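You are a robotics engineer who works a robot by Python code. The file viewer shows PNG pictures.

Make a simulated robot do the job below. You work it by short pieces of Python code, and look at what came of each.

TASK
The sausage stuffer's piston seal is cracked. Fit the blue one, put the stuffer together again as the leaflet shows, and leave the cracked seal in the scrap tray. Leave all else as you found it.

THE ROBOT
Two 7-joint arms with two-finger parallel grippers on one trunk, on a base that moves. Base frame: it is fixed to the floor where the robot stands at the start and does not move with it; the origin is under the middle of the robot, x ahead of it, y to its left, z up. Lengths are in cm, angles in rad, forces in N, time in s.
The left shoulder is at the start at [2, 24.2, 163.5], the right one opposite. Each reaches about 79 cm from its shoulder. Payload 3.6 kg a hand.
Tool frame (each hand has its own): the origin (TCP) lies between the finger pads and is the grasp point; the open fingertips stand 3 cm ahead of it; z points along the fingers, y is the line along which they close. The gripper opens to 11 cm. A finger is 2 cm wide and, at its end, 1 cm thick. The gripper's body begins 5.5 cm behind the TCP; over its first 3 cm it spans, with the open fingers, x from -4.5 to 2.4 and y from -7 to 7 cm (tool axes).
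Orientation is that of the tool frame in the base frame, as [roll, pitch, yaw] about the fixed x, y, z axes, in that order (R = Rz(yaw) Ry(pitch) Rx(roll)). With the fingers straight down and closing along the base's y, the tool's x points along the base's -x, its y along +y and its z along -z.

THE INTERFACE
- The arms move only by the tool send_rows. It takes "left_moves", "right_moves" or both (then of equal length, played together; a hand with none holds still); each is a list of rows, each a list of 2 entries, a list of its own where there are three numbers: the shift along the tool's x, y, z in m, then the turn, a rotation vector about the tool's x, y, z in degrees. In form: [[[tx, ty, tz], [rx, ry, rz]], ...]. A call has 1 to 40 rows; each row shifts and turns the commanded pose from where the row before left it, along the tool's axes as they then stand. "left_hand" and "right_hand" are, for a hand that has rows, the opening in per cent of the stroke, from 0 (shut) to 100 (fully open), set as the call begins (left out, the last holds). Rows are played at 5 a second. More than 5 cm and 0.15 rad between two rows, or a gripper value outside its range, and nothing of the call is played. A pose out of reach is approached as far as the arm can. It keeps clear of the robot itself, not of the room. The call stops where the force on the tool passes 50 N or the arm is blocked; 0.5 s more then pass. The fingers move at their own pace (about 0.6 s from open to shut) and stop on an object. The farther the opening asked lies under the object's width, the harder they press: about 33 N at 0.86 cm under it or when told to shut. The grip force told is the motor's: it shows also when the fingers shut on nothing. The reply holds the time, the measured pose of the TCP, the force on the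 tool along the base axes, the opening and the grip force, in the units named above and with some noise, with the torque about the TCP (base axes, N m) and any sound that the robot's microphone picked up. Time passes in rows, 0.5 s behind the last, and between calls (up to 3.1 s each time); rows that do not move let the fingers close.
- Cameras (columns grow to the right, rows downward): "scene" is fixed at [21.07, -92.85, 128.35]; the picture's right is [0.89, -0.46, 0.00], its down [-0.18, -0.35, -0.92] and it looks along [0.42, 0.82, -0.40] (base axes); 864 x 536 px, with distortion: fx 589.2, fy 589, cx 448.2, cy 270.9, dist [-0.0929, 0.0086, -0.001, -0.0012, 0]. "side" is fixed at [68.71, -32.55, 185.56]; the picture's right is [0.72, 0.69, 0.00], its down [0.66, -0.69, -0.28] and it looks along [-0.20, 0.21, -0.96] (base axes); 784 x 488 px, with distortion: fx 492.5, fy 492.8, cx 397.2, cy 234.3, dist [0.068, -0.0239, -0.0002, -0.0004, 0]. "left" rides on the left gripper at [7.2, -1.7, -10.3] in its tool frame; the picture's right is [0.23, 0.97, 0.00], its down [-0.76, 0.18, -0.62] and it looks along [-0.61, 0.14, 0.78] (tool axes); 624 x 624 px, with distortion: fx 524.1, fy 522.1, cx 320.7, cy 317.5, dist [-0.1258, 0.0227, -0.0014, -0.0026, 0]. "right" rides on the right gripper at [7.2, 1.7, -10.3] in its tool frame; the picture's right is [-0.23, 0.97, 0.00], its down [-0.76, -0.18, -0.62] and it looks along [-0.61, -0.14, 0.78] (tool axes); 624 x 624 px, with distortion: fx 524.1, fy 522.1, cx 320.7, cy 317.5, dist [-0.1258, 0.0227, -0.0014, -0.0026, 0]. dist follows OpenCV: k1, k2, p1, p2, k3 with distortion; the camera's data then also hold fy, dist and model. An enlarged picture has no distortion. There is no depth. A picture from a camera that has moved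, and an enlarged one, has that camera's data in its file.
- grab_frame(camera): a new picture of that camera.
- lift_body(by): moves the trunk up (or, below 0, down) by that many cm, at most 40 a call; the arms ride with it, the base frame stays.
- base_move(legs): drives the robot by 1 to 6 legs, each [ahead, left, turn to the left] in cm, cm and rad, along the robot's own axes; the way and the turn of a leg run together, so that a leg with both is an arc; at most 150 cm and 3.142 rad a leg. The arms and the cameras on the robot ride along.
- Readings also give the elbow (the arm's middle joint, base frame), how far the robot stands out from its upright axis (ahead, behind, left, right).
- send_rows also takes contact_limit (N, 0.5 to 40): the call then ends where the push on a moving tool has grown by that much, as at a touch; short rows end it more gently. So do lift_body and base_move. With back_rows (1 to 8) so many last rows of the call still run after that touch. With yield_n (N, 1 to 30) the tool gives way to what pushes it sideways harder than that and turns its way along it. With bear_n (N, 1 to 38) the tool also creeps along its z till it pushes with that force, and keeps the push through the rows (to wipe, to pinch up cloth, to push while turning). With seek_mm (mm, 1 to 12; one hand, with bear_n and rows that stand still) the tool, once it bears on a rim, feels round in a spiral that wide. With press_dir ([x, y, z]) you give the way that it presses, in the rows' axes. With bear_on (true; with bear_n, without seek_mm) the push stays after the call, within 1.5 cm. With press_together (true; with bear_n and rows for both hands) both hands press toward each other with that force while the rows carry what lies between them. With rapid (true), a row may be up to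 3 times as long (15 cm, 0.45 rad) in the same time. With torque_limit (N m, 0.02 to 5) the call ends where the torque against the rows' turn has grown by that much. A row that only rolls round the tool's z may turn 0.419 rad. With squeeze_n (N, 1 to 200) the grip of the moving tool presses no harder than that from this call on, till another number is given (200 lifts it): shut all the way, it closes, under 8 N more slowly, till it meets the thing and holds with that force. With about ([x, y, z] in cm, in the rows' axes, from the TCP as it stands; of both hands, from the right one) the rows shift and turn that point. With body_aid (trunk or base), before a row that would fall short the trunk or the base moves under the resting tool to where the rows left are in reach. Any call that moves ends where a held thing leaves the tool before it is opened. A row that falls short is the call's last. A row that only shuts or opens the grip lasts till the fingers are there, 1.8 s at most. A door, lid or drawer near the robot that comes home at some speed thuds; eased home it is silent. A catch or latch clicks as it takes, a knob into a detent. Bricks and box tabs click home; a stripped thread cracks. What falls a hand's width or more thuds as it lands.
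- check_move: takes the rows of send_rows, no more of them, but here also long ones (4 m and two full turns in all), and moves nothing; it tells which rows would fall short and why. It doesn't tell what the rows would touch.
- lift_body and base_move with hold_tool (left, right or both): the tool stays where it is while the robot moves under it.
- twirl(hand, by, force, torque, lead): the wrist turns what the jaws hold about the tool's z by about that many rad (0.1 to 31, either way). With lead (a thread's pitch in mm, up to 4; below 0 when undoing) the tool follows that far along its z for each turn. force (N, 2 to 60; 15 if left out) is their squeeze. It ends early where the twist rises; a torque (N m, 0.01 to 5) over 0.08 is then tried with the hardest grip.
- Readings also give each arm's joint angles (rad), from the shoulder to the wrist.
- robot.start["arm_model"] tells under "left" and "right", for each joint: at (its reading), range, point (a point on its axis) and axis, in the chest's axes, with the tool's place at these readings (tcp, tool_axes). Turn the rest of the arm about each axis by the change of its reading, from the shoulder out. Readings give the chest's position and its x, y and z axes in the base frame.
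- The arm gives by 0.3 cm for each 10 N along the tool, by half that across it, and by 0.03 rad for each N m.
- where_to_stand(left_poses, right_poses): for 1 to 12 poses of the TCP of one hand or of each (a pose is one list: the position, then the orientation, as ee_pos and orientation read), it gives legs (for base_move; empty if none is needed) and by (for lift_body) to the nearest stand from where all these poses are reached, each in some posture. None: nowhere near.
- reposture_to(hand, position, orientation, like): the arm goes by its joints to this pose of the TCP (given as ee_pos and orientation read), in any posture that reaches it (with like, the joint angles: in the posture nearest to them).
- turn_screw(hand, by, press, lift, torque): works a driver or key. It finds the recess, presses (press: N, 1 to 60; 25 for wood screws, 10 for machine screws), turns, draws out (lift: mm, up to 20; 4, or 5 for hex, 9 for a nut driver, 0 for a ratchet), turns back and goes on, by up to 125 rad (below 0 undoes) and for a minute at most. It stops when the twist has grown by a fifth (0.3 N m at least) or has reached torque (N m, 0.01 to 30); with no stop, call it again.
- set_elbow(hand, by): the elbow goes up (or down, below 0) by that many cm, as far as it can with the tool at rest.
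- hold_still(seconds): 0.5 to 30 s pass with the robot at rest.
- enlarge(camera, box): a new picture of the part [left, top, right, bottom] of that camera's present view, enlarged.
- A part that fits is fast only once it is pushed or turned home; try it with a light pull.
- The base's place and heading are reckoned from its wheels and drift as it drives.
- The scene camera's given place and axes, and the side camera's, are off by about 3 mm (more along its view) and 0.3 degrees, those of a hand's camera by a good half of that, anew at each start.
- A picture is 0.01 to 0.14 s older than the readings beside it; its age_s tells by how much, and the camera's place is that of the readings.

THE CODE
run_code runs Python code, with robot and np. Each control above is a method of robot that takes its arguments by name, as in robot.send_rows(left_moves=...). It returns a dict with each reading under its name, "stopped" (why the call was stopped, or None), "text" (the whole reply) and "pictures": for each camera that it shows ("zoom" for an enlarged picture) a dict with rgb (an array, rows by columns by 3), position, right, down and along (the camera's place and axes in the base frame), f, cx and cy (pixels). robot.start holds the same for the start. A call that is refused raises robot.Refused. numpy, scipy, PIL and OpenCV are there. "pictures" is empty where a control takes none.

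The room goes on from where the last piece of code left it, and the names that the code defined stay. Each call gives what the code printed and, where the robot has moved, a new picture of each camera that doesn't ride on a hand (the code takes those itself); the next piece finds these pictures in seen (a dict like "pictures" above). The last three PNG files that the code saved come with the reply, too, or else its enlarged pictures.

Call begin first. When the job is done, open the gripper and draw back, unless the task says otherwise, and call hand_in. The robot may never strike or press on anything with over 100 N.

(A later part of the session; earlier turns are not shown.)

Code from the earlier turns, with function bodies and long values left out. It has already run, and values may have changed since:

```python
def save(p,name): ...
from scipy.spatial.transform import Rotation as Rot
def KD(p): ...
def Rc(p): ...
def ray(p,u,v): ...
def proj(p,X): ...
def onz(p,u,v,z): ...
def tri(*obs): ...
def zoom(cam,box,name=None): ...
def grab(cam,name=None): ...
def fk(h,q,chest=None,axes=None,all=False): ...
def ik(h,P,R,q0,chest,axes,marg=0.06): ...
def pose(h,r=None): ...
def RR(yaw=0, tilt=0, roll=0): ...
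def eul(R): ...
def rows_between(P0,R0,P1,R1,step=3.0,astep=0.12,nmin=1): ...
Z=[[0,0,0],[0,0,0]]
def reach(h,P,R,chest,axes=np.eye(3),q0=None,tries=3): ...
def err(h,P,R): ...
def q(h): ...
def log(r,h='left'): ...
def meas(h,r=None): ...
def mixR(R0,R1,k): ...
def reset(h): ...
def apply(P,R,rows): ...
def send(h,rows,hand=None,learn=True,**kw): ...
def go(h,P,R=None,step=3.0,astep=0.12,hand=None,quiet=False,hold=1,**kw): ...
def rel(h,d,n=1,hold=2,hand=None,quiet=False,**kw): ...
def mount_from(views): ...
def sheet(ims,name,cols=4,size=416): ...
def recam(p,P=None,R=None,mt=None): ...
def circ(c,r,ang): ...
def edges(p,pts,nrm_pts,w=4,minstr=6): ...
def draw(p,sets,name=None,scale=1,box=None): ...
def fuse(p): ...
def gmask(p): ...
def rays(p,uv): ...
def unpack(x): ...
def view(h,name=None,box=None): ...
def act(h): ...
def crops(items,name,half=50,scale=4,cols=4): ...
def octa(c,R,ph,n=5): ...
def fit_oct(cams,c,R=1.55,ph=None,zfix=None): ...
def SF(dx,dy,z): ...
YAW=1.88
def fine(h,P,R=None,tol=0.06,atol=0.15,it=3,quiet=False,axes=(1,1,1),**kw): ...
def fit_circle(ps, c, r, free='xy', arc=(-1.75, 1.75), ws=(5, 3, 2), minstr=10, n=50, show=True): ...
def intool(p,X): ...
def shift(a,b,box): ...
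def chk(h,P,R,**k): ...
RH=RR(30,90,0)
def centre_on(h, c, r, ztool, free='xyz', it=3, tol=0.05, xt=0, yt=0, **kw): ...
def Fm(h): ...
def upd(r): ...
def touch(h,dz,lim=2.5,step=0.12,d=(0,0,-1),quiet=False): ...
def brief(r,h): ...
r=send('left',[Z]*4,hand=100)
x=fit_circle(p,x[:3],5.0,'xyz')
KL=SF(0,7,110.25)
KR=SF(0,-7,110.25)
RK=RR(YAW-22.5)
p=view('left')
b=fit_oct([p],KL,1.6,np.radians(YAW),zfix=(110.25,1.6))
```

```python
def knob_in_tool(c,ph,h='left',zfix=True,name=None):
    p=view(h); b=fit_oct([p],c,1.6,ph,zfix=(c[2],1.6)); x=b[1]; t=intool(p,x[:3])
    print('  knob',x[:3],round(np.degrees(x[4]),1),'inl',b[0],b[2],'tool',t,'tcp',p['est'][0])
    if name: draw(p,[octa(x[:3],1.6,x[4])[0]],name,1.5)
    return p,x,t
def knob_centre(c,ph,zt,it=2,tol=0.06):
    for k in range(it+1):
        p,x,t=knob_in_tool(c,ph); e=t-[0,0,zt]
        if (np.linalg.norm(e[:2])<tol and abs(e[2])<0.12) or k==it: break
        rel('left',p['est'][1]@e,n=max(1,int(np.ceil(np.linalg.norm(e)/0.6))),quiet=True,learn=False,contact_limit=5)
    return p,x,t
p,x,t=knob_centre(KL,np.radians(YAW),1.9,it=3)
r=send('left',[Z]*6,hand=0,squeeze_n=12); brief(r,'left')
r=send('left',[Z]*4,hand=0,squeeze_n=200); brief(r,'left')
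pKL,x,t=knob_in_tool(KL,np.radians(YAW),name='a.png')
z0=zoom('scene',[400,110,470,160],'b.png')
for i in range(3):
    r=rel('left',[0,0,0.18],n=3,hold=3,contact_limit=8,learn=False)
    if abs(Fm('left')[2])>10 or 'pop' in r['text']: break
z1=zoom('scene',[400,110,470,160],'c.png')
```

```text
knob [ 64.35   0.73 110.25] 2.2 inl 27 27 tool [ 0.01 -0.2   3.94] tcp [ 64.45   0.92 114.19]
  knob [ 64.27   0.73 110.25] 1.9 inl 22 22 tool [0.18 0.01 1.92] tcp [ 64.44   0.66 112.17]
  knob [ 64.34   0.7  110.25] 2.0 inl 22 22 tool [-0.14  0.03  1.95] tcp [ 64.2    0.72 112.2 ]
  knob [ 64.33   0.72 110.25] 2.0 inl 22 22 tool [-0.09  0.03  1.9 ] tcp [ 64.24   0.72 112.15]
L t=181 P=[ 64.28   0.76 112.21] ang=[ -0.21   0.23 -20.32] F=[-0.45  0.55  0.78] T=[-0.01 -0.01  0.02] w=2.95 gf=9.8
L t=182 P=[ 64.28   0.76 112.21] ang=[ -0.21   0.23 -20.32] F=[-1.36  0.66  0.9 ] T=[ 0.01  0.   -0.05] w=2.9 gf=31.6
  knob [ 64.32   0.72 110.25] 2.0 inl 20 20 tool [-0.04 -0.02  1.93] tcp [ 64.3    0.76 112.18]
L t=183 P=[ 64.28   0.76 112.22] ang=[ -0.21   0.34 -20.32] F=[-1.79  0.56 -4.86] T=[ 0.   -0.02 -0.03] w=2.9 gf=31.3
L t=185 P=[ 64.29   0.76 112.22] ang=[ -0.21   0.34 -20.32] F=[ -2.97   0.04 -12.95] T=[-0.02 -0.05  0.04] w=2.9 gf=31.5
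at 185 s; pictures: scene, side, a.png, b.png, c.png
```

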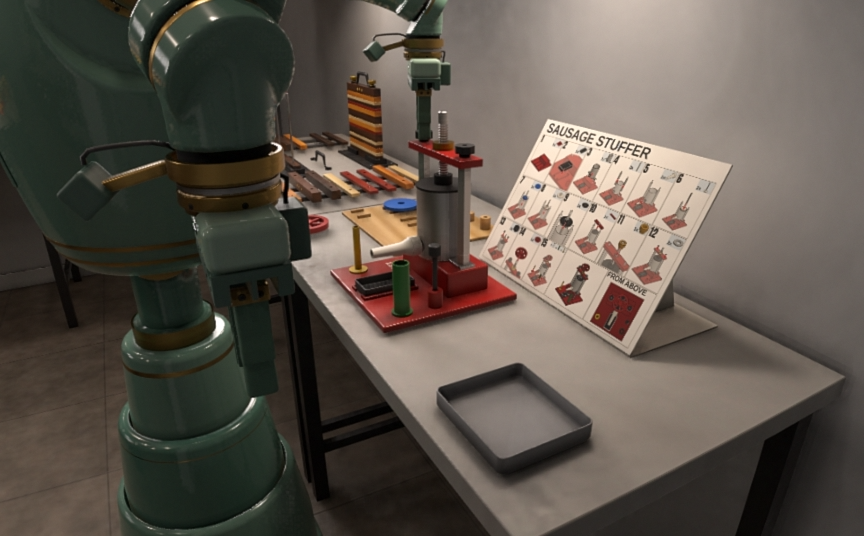

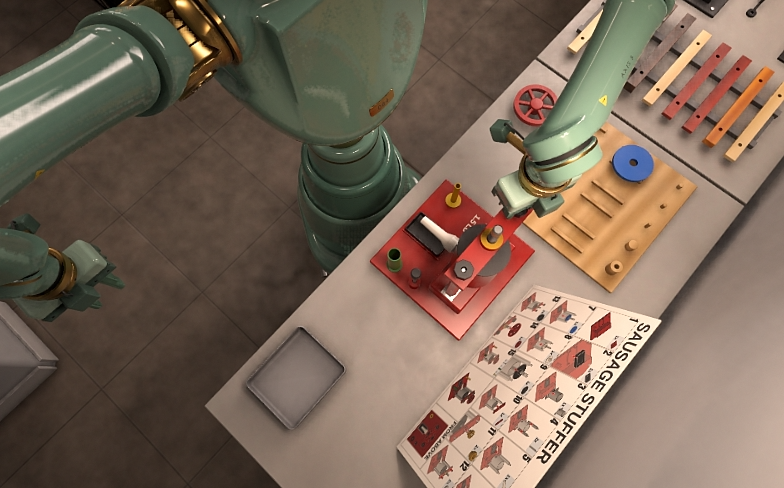

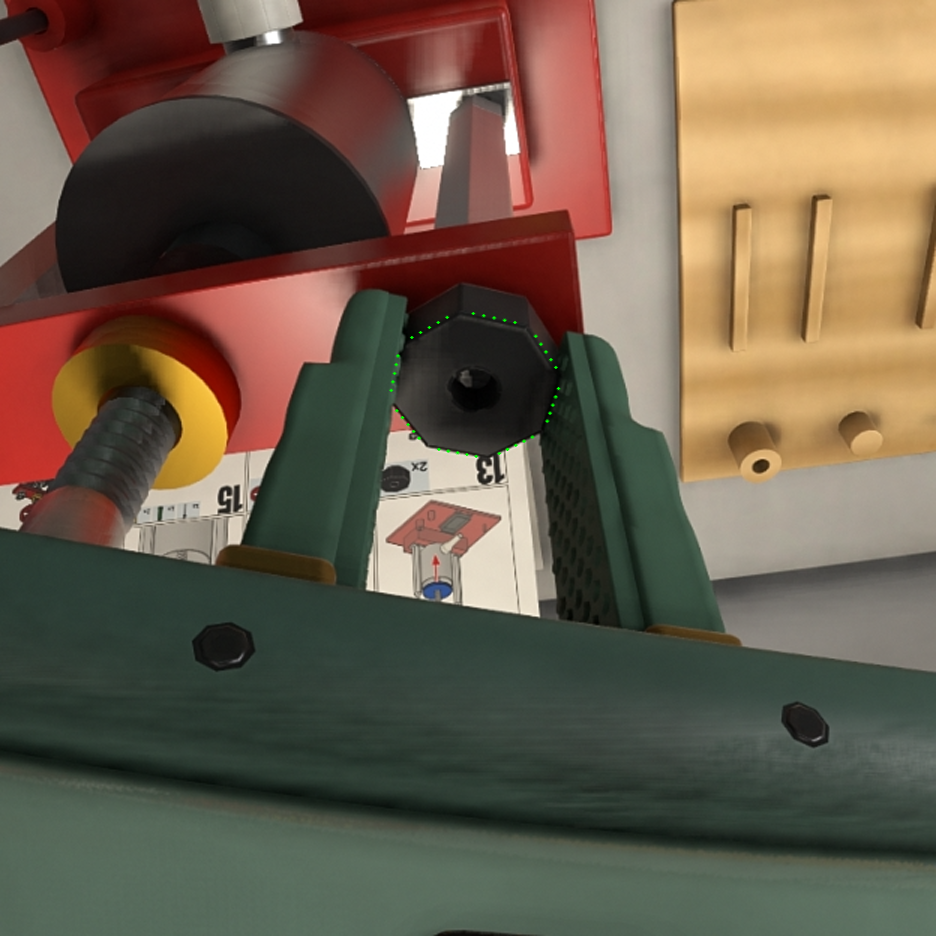

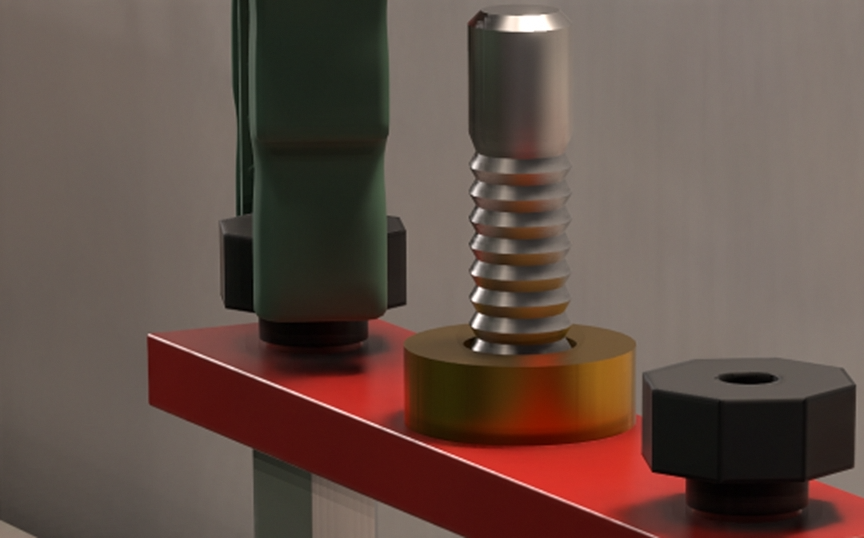

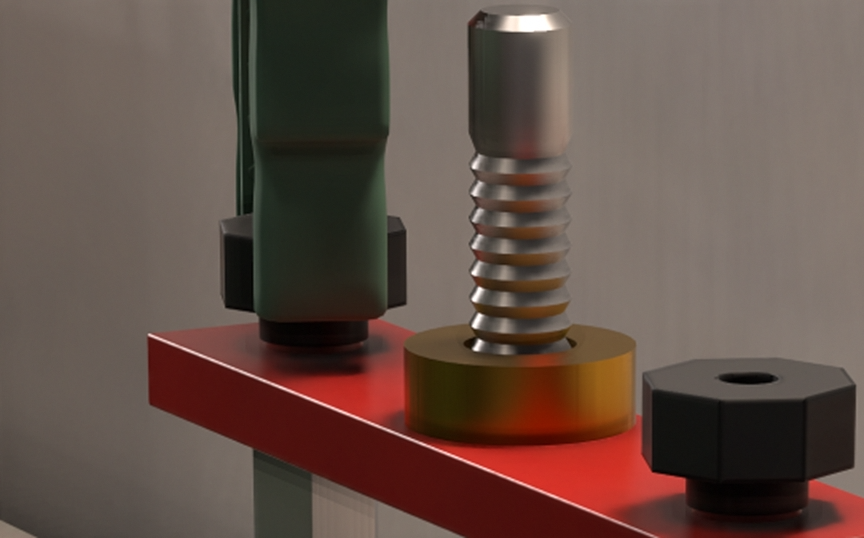

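```python
rel('left',[0,0,-0.28],n=2,hold=3,learn=False)
def spin(h,deg,n,dz=0,hold=2,**kw):
    # deg>0: anticlockwise from above for a downward hand; dz up
    r=send(h,[[[0,0,-dz/100/n],[0,0,-deg/n]]]*n+[Z]*hold,learn=False,**kw); brief(r,h); return r
for i in range(4):
    r=spin('left',5,3,torque_limit=0.6)
    if r['stopped']: break
p,x,t=knob_in_tool(KL,np.radians(YAW+5*(i+1)),name='a.png')
z1=zoom('scene',[400,110,470,160],'c.png'); print(shift(z0,z1,(140,310,260,420)),shift(z0,z1,(635,350,860,520)))
```

```text
L t=186 P=[ 64.29   0.76 112.22] ang=[ -0.21   0.34 -20.32] F=[-2.32  0.88 -5.65] T=[0.03 0.02 0.01] w=2.9 gf=31.5
L t=187 P=[ 64.28   0.75 112.22] ang=[ -0.03   0.29 -15.85] F=[-1.17  2.99 -3.75] T=[ 0.01  0.04 -0.14] w=2.9 gf=31.6
L t=188 P=[ 64.28   0.76 112.22] ang=[ -0.26   0.29 -10.81] F=[-2.22  0.9  -5.31] T=[-0.06  0.01 -0.07] w=2.9 gf=31.2
L t=189 P=[ 64.28   0.76 112.22] ang=[-0.21  0.4  -5.76] F=[-1.88  0.19 -2.27] T=[ 0.   -0.04 -0.19] w=2.9 gf=31.3
L t=190 P=[ 64.28   0.75 112.22] ang=[-0.21  0.29 -0.66] F=[-1.53  0.37 -2.15] T=[ 0.02 -0.04 -0.07] w=2.9 gf=31.9
  knob [ 64.31   0.74 110.25] 21.6 inl 19 19 tool [-0.03 -0.03  1.91] tcp [ 64.29   0.78 112.16]
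(array([0.03, 0.04], dtype=float32), 0.996) (array([0.07, 0.02], dtype=float32), 0.999)
at 190 s; pictures: scene, side, a.png, c.png
```

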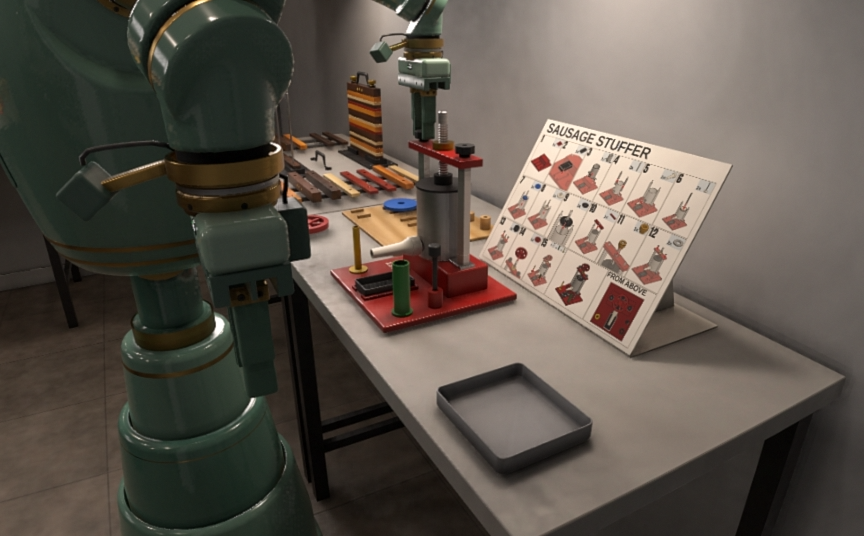

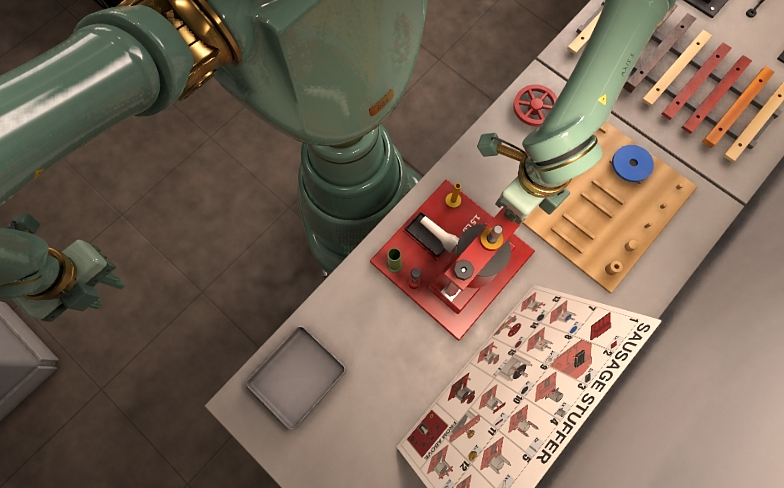

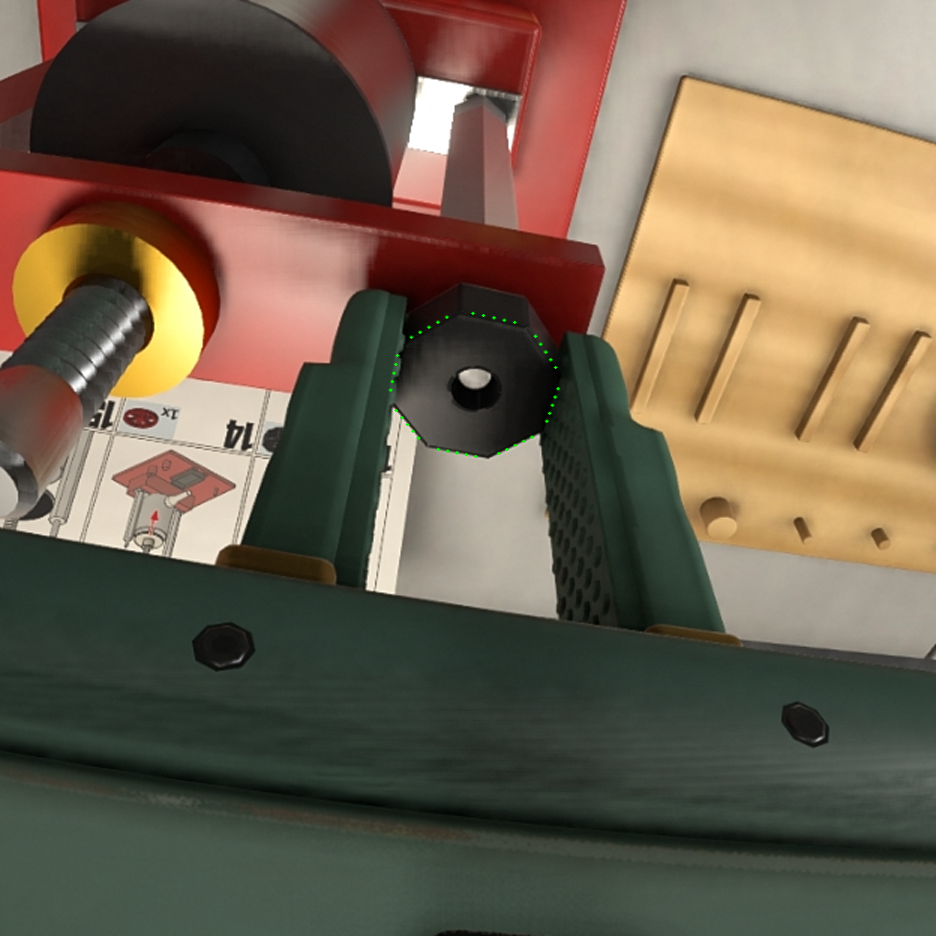

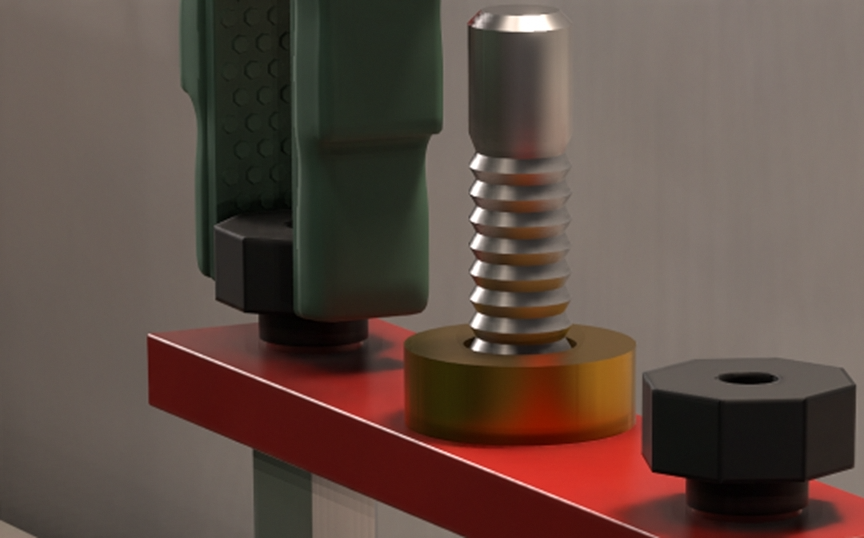

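```python
q('left')
for i in range(3):
    r=spin('left',70/3,5,dz=0.01,torque_limit=0.6)
    if r['stopped']: break
z1=zoom('scene',[400,110,470,160],'c.png'); print(shift(z0,z1,(140,310,240,420)))
p,x,t=knob_in_tool(KL,np.radians(YAW+90),name='a.png'); q('left')
```

```text
left [ 1.75  0.18 -1.88  1.51  2.19 -1.54  1.73] elbow [53.94, 26.64, 138.52] chest [20.86, -0.14, 135.18] ["left joints allow a turn about the tool's z of: [5.236, -1.745]"]
L t=192 P=[ 64.28   0.75 112.23] ang=[-0.26  0.34 22.49] F=[-2.66 -1.02 -0.15] T=[-0.03  0.   -0.03] w=2.9 gf=31.2
L t=193 P=[ 64.28   0.74 112.23] ang=[-0.09  0.29 45.99] F=[ 0.68 -1.07 -2.14] T=[ 0.   -0.03 -0.02] w=2.9 gf=31.1
L t=195 P=[ 64.28   0.73 112.24] ang=[-0.03  0.34 69.42] F=[ 1.46 -0.32  0.24] T=[-0.02 -0.03  0.  ] w=2.9 gf=31.5
(array([-0.43, -0.25], dtype=float32), 0.99)
  knob [ 64.28   0.77 110.25] 92.2 inl 21 21 tool [-0.07 -0.02  1.96] tcp [ 64.24   0.72 112.21]
left [ 1.91  0.11 -2.1   1.52  2.29 -1.31  2.83] elbow [53.24, 24.89, 142.95] chest [20.87, -0.1, 135.25] ["left joints allow a turn about the tool's z of: [6.283, -0.524]"]
at 195 s; pictures: scene, side, c.png, a.png
```

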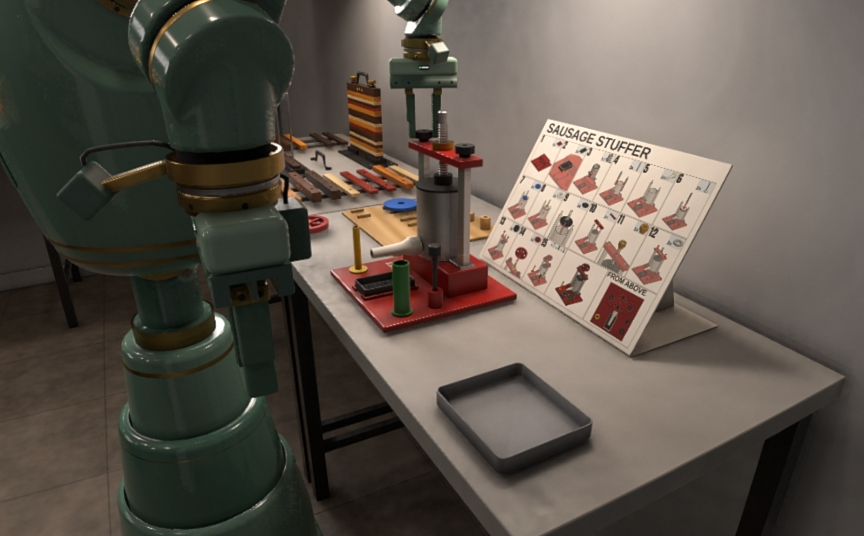

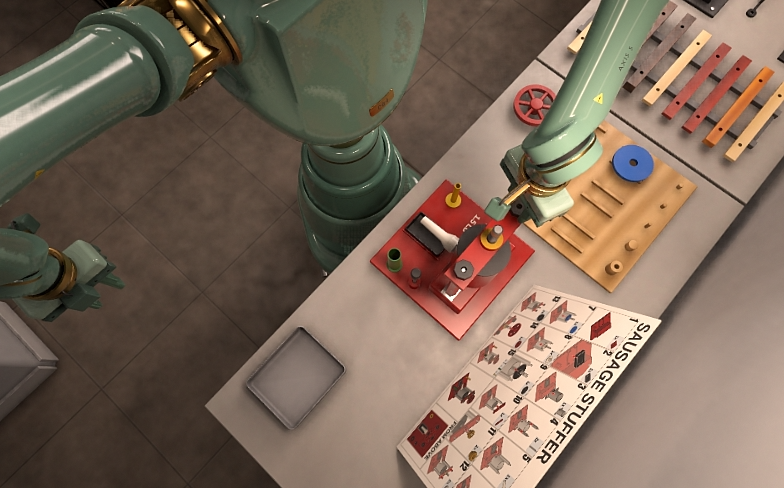

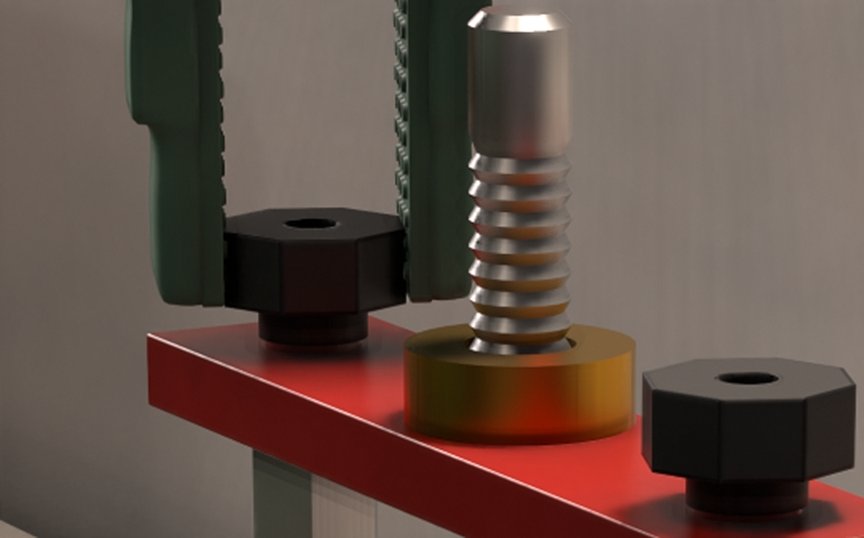

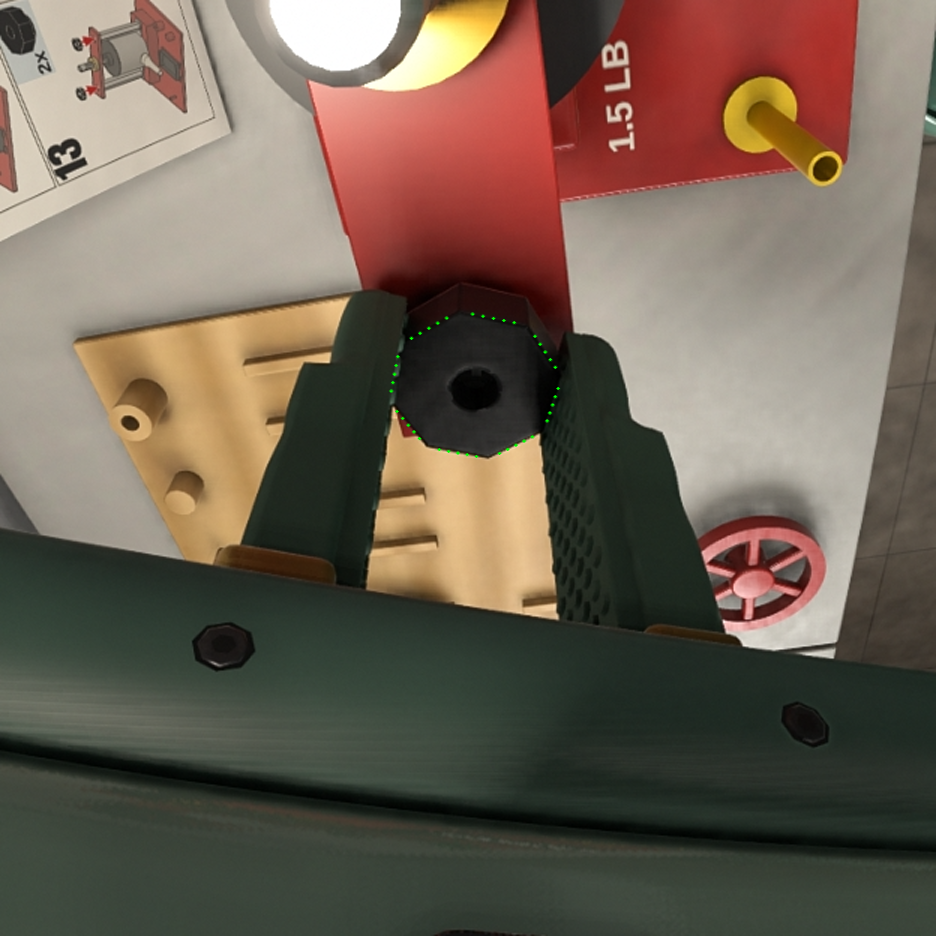

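```python
r=upd(robot.twirl(hand='left',by=-6.28,force=15,lead=-1)); reset('left'); brief(r,'left'); q('left')
z1=zoom('scene',[400,110,470,160],'c.png'); p=view('left','a.png')
```

```text
L t=224 P=[ 64.2    0.79 112.38] ang=[-0.21  0.17 69.59] F=[ 0.19 -0.08 -0.36] T=[ 0.   -0.02 -0.01] w=4.52 gf=0.0
    fingers rolled: -6.283 | strokes: 3
left [ 1.91  0.12 -2.09  1.52  2.29 -1.32  2.84] elbow [53.2, 24.94, 143.08] chest [20.83, -0.11, 135.25] []
at 224 s; pictures: scene, side, c.png, a.png
```

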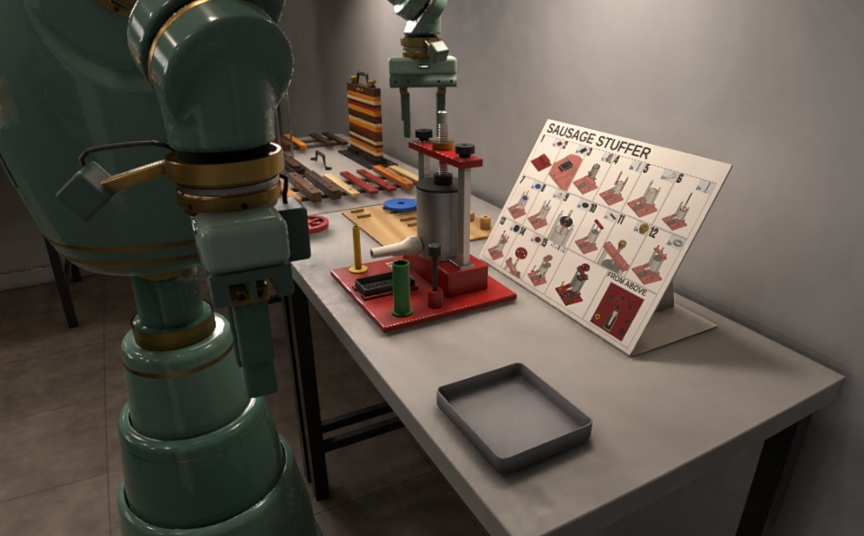

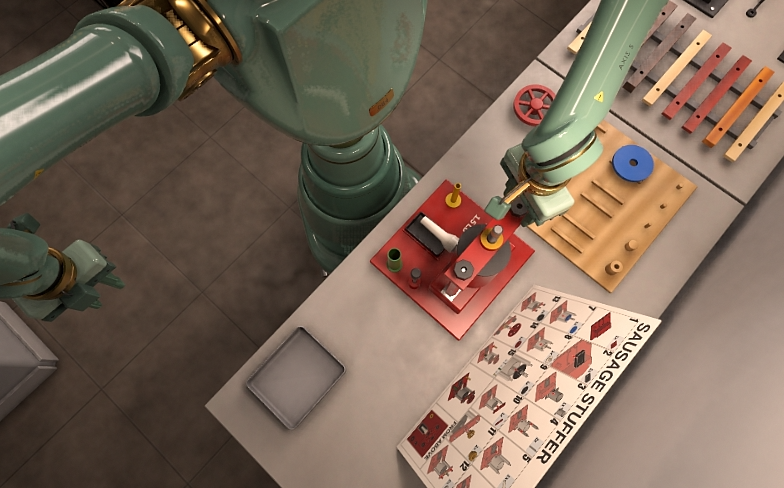

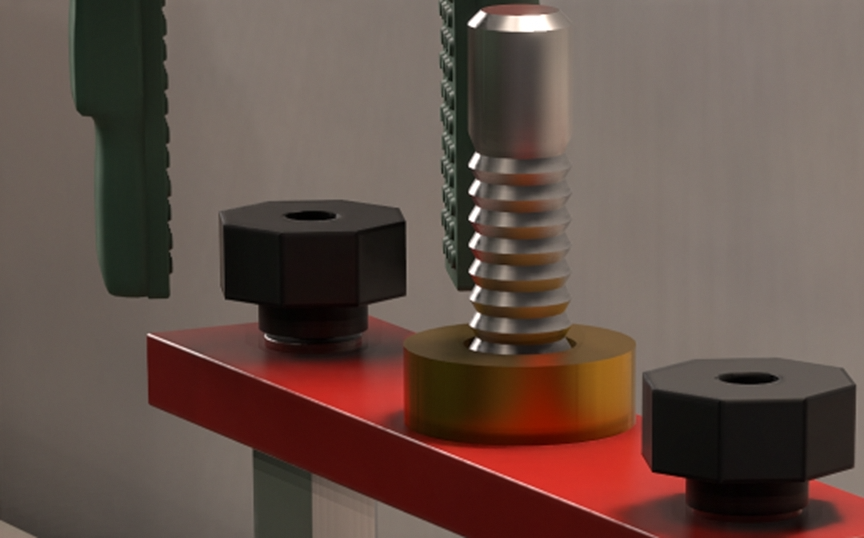

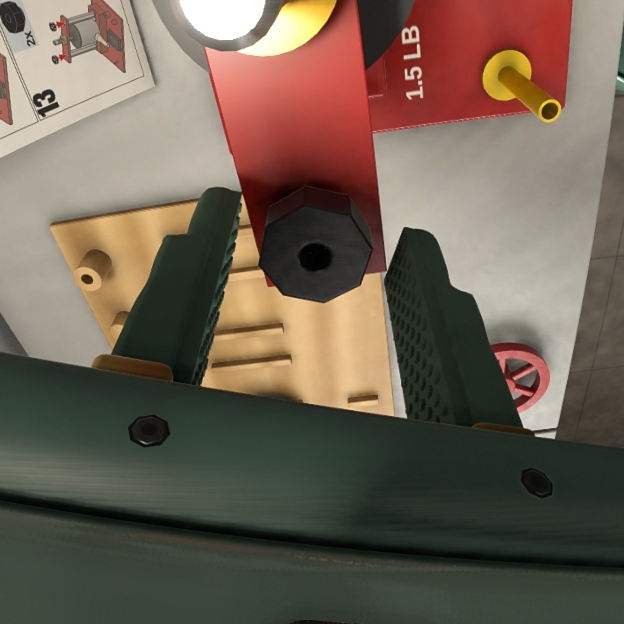

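```python
import time
t_=time.time()
r=upd(robot.twirl(hand='left',by=-18.85,force=15,lead=-1.25)); reset('left'); brief(r,'left'); q('left')
print(time.time()-t_)
z1=zoom('scene',[400,110,470,160],'c.png'); p=view('left','a.png')
```

```text
L t=294 P=[ 64.32   0.67 112.71] ang=[ 0.03 -0.57 81.05] F=[ 0.15 -0.23 -0.37] T=[0.02 0.03 0.01] w=4.52 gf=0.1
    fingers rolled: -15.882 | strokes: 6
left [ 1.94  0.09 -2.13  1.51  2.33 -1.3   3.01] elbow [52.96, 24.18, 144.02] chest [20.83, -0.01, 135.16] []
183.5734612941742
at 294 s; pictures: scene, side, c.png, a.png
```

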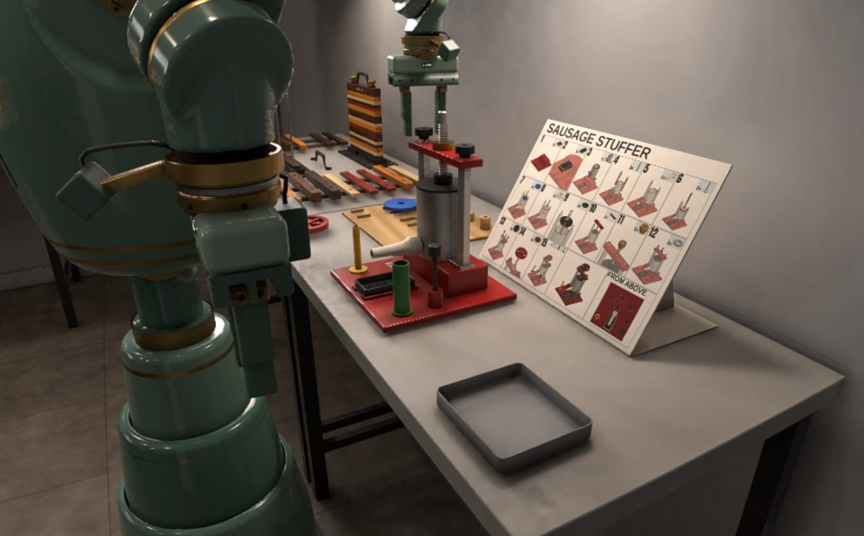

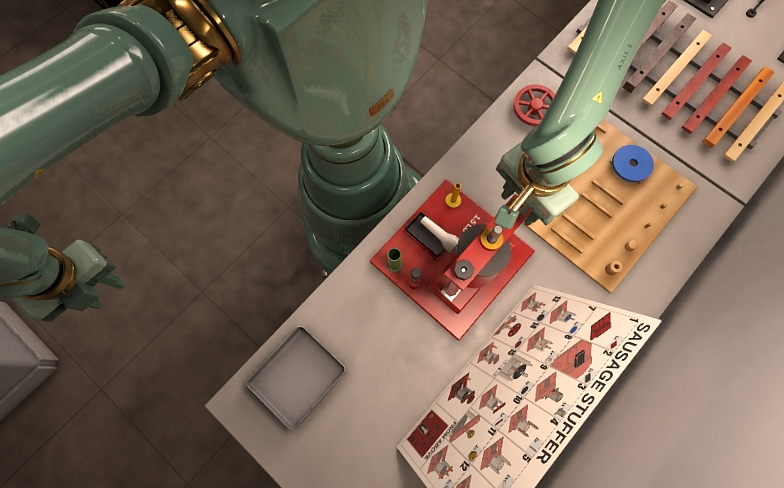

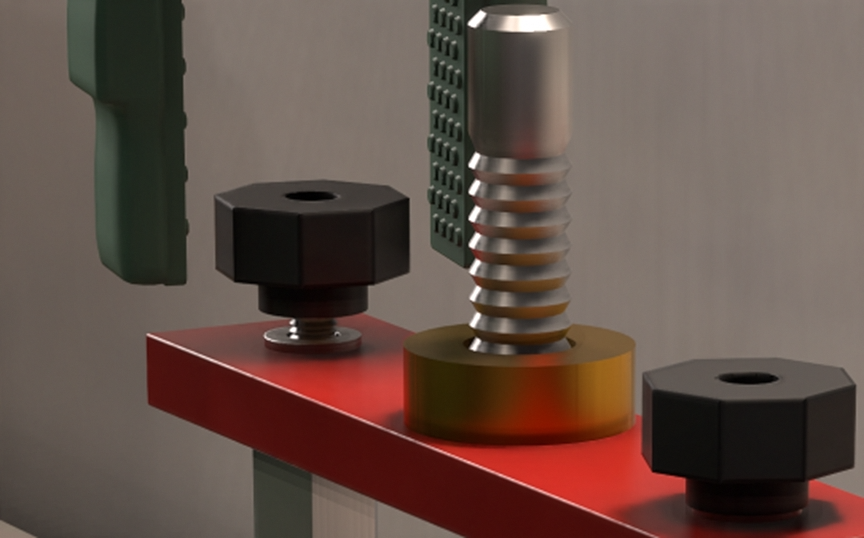

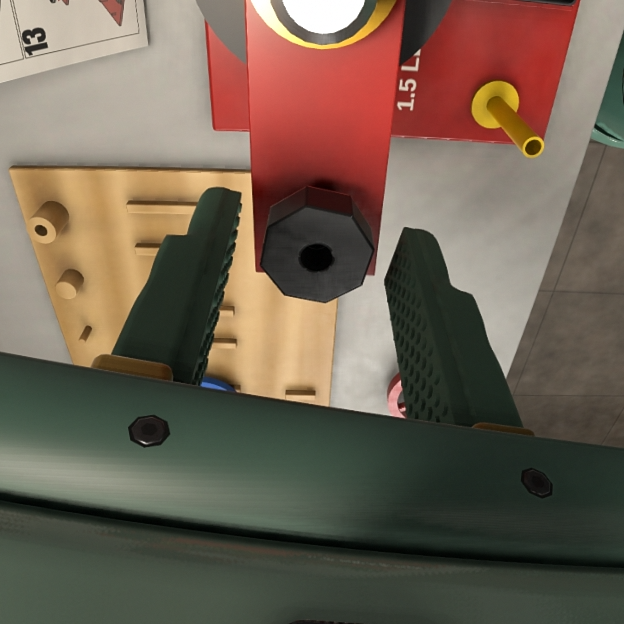

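```python
r=upd(robot.twirl(hand='left',by=-15.7,force=15,lead=-1.25)); reset('left'); brief(r,'left'); q('left')
z1=zoom('scene',[400,110,470,160],'c.png'); p=view('left','a.png')
```

```text
L t=310 P=[ 64.39   0.6  113.39] ang=[ 0.03 -0.57 81.11] F=[-0.2  0.  -0.6] T=[ 0.    0.   -0.01] w=2.95 gf=12.9 STOP it has come off its thread and is still held
    fingers rolled: -3.142 | strokes: 2 | stopped: it has come off its thread and is still held
left [ 1.96  0.08 -2.13  1.51  2.36 -1.31  3.  ] elbow [52.81, 24.04, 144.38] chest [20.83, 0.0, 135.16] []
at 310 s; pictures: scene, side, c.png, a.png
```

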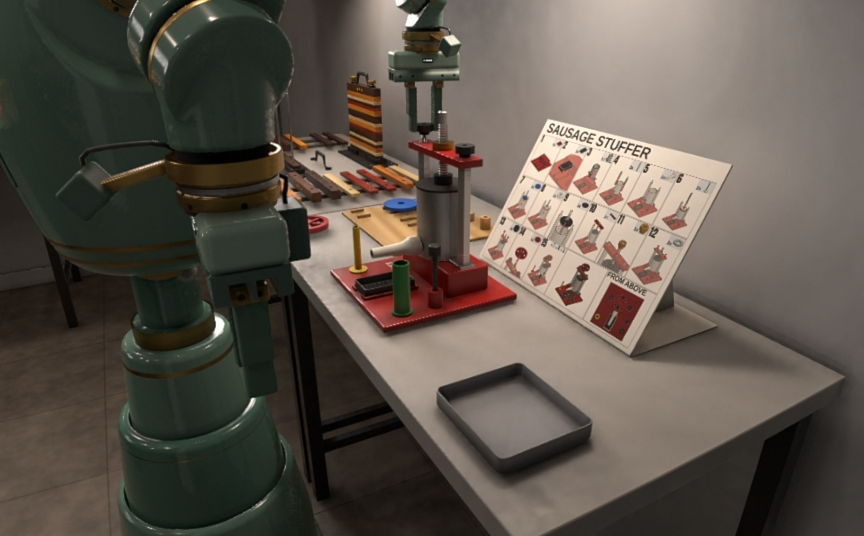

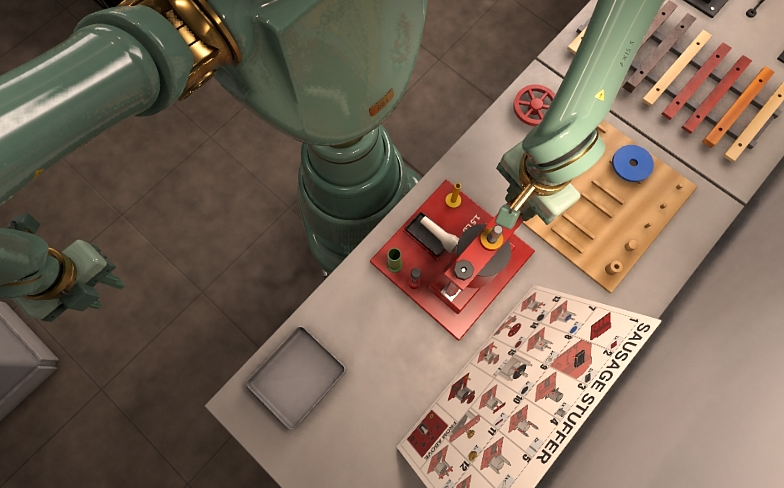

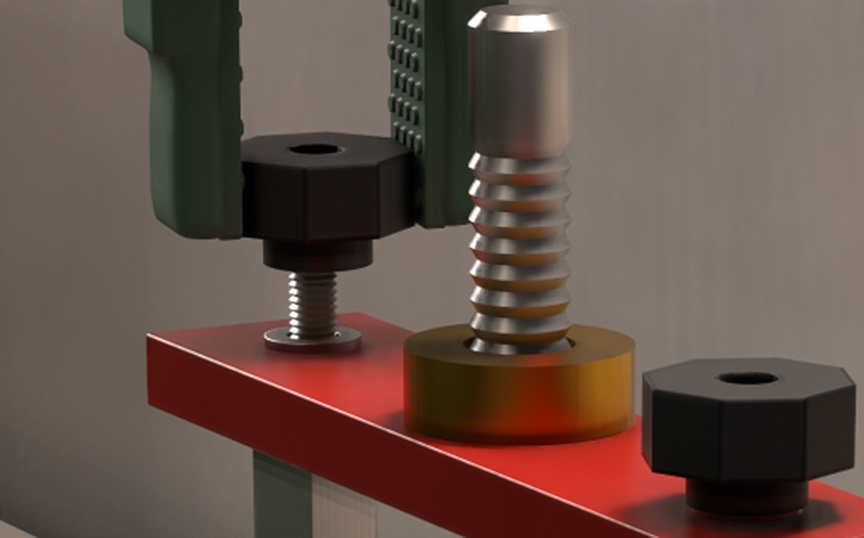

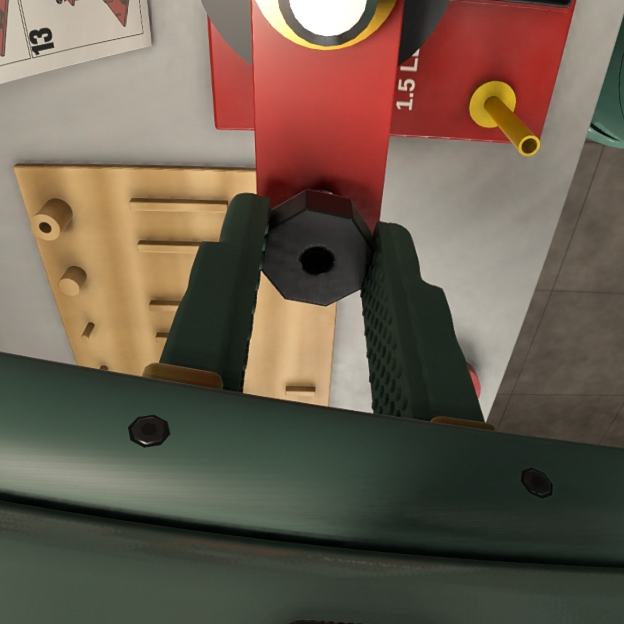

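```python
rel('left',[0,0,1.0],n=4,contact_limit=5,learn=False)
z1=zoom('scene',[400,110,470,160],'c.png')
rel('left',[0,0,5],n=3)
go('left',[56,14,116],RR(0),step=2.5,astep=0.14)
go('left',[49,13,100],RR(0),step=2.5); q('left')
go('left',[49,13,88.8],RR(0),step=2)
touch('left',1.8)
rel('left',[0,0,-0.04],hold=2,learn=False)
r=send('left',[Z]*4,hand=42); brief(r,'left')
p=view('left'); KNOB1=p['est'][0]+p['est'][1]@[0,0,1.9]; print(KNOB1)
rel('left',[0,0,3],n=3)
p,x,t=knob_in_tool(np.r_[KNOB1[:2],85.8],np.radians(22.5),name='a.png'); KNOB1=x
```

```text
L t=311 P=[ 64.28   0.51 114.26] ang=[ 0.15 -0.57 81.11] F=[-0.16 -0.21 -0.23] T=[ 0.03 -0.02  0.04] w=2.89 gf=31.5
L t=313 P=[ 64.26   0.64 119.11] ang=[ 0.15 -0.57 81.11] F=[-0.1   0.26 -0.29] T=[-0.02 -0.04  0.  ] w=2.89 gf=31.9
L t=316 P=[ 56.09  14.05 115.95] ang=[0.21 0.11 0.03] F=[-1.6  0.5  0.3] T=[ 0.02  0.02 -0.02] w=2.89 gf=31.5
L t=317 P=[ 48.94  12.94 100.2 ] ang=[-0.09  0.06  0.03] F=[ 0.   0.6 -0.1] T=[-0.01  0.   -0.01] w=2.89 gf=31.9
left [ 1.54  0.58 -2.1   2.2   1.55 -1.37  2.12] elbow [50.33, 39.1, 131.87] chest [20.83, 0.0, 135.16] ["left joints allow a turn about the tool's z of: [5.061, -0.873]"]
L t=319 P=[48.95 12.88 88.68] ang=[-0.09  0.06  0.03] F=[-0.6 -0.3  0.4] T=[ 0.02  0.   -0.01] w=2.89 gf=31.5
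L t=322 P=[48.94 12.81 87.65] ang=[-0.09  0.06  0.03] F=[1.  0.7 1.2] T=[ 0.02  0.03 -0.01] w=2.89 gf=32.0 STOP stopped in row 12 (left hand): the force on the tool changed by as much as 
touch L t=322 P=[48.94 12.81 87.65] ang=[-0.09  0.06  0.03] F=[ 0.   -0.05  1.13] T=[ 0.05  0.02 -0.02] w=2.89 gf=31.6
L t=323 P=[48.94 12.81 87.65] ang=[-0.09  0.06  0.03] F=[0.12 0.14 1.14] T=[0.02 0.   0.  ] w=2.89 gf=31.6
L t=324 P=[48.75 12.85 87.56] ang=[-0.09  0.06  0.03] F=[-0.03 -0.23  0.26] T=[0.02 0.02 0.  ] w=4.55 gf=0.0
[48.86 12.89 85.6 ]
L t=326 P=[48.98 12.95 90.62] ang=[-0.09  0.    0.03] F=[0.2  0.14 0.2 ] T=[-0.01 -0.01  0.02] w=4.55 gf=0.2
  knob [48.86 12.84 85.8 ] 22.4 inl 22 22 tool [ 0.1  -0.11  4.8 ] tcp [48.97 12.96 90.6 ]
at 326 s; pictures: scene, side, c.png, a.png
```

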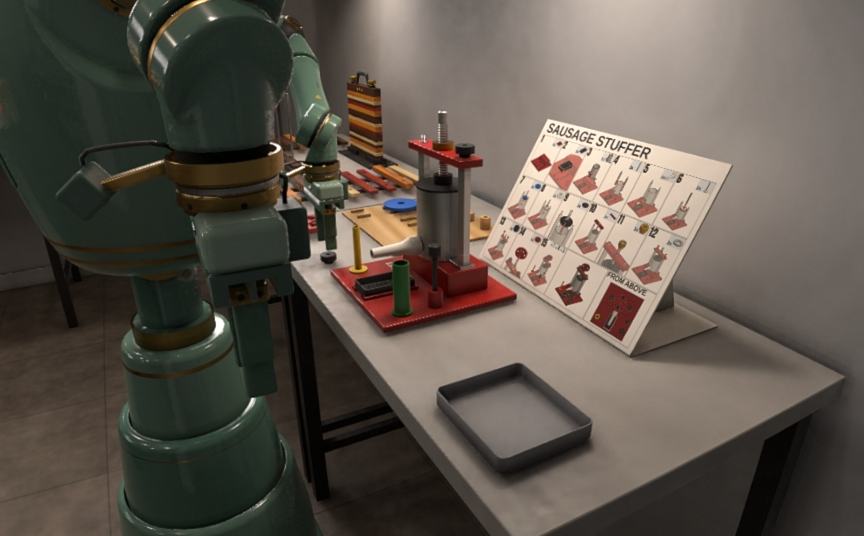

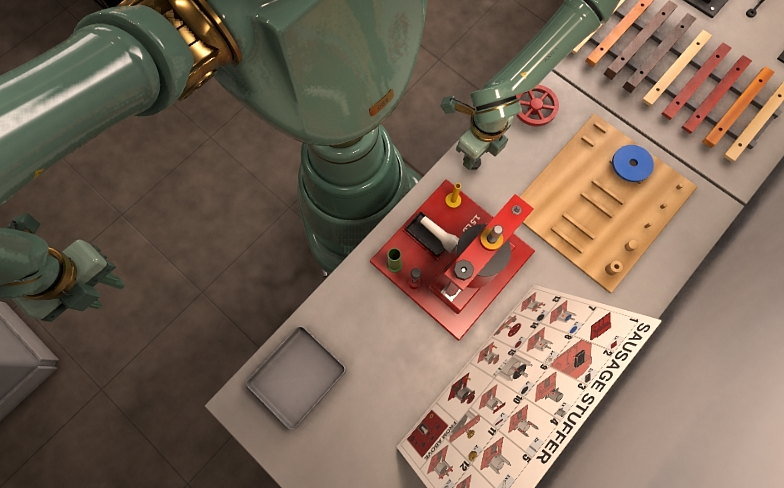

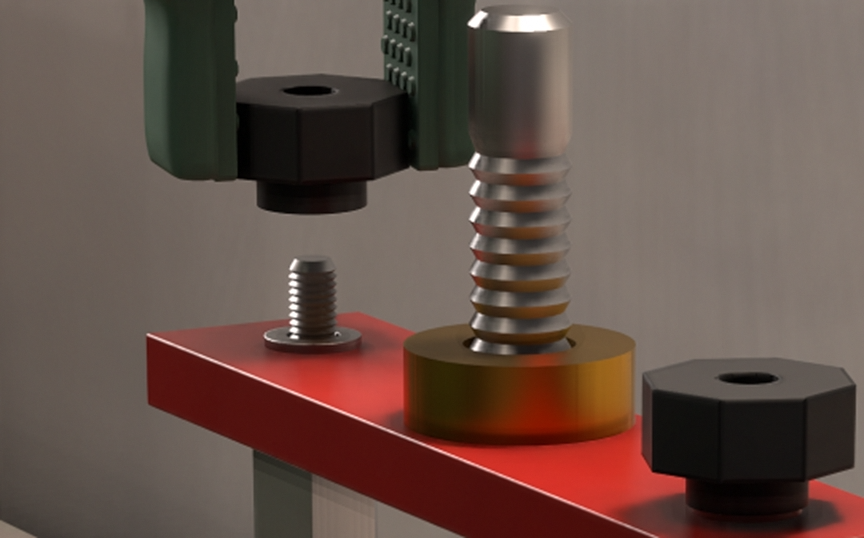

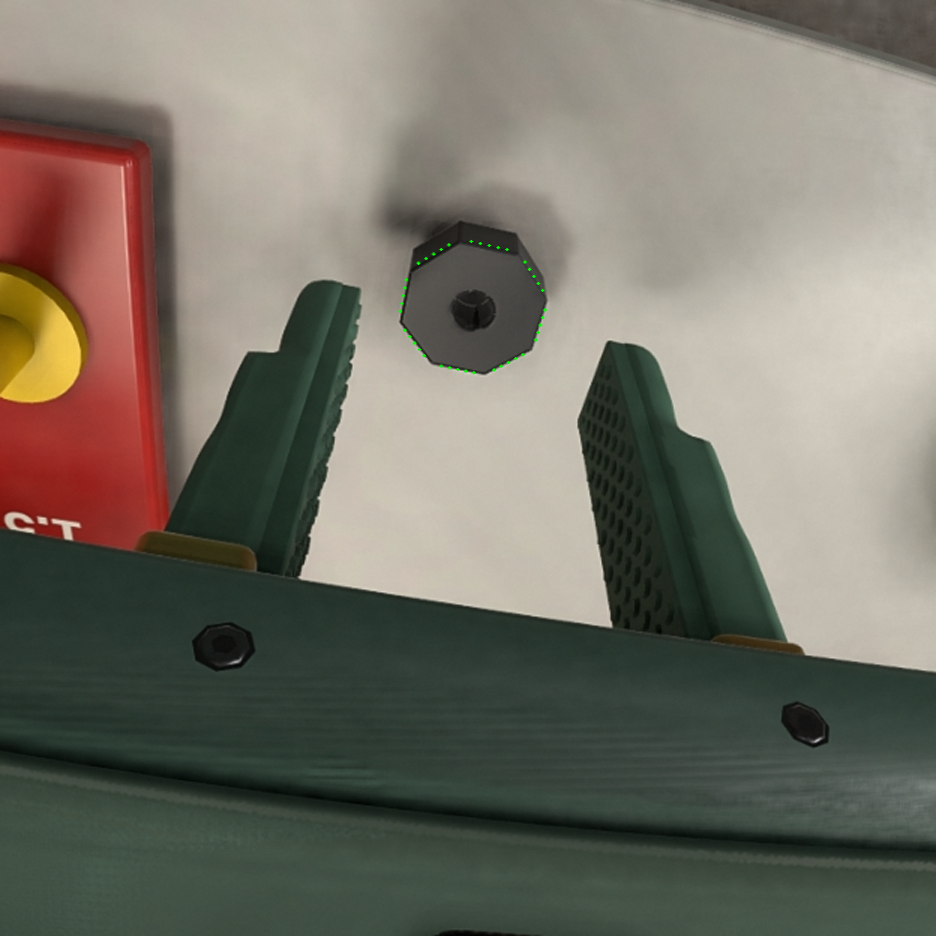

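```python
go('left',[52,14,108],RR(0),step=4,quiet=True)
go('left',[58,8,121],RR(-10),step=4,quiet=True)
go('left',[KR[0],KR[1],120],RK,step=3); q('left')
go('left',[KR[0],KR[1],114.3],RK,step=1.5)
p,x,t=knob_centre(KR,np.radians(YAW),1.9,it=3)
draw(p,[octa(x[:3],1.6,x[4])[0]],'a.png',1.5); q('left')
```

```text
L t=331 P=[ 64.62 -13.32 119.93] ang=[  0.15  -0.23 -20.49] F=[-0.1  0.6  0.5] T=[ 0.    0.01 -0.02] w=4.55 gf=0.2
left [ 1.81 -0.28 -1.76  0.95  2.43 -1.8   1.41] elbow [51.47, 12.73, 140.24] chest [20.83, 0.04, 135.16] ["left joints allow a turn about the tool's z of: [4.712, -1.745]"]
L t=332 P=[ 64.81 -13.36 114.38] ang=[  0.15  -0.23 -20.49] F=[-0.3  0.1  0. ] T=[-0.03 -0.06 -0.01] w=4.55 gf=0.1
  knob [ 64.74 -13.32 110.25] 2.1 inl 21 21 tool [ 0.02 -0.01  4.1 ] tcp [ 64.75 -13.33 114.35]
  knob [ 64.8  -13.29 110.25] 2.1 inl 21 21 tool [0.09 0.1  1.79] tcp [ 64.84 -13.42 112.04]
  knob [ 64.76 -13.3  110.25] 1.9 inl 22 22 tool [0.06 0.02 1.92] tcp [ 64.8  -13.34 112.17]
  knob [ 64.71 -13.23 110.25] 2.4 inl 22 22 tool [-0.04  0.02  1.93] tcp [ 64.66 -13.24 112.18]
left [ 1.66 -0.29 -1.81  0.94  2.26 -1.66  1.36] elbow [51.58, 12.35, 135.76] chest [20.83, -0.02, 135.16] ["left joints allow a turn about the tool's z of: [4.538, -1.92]"]
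at 335 s; pictures: scene, side, a.png
```

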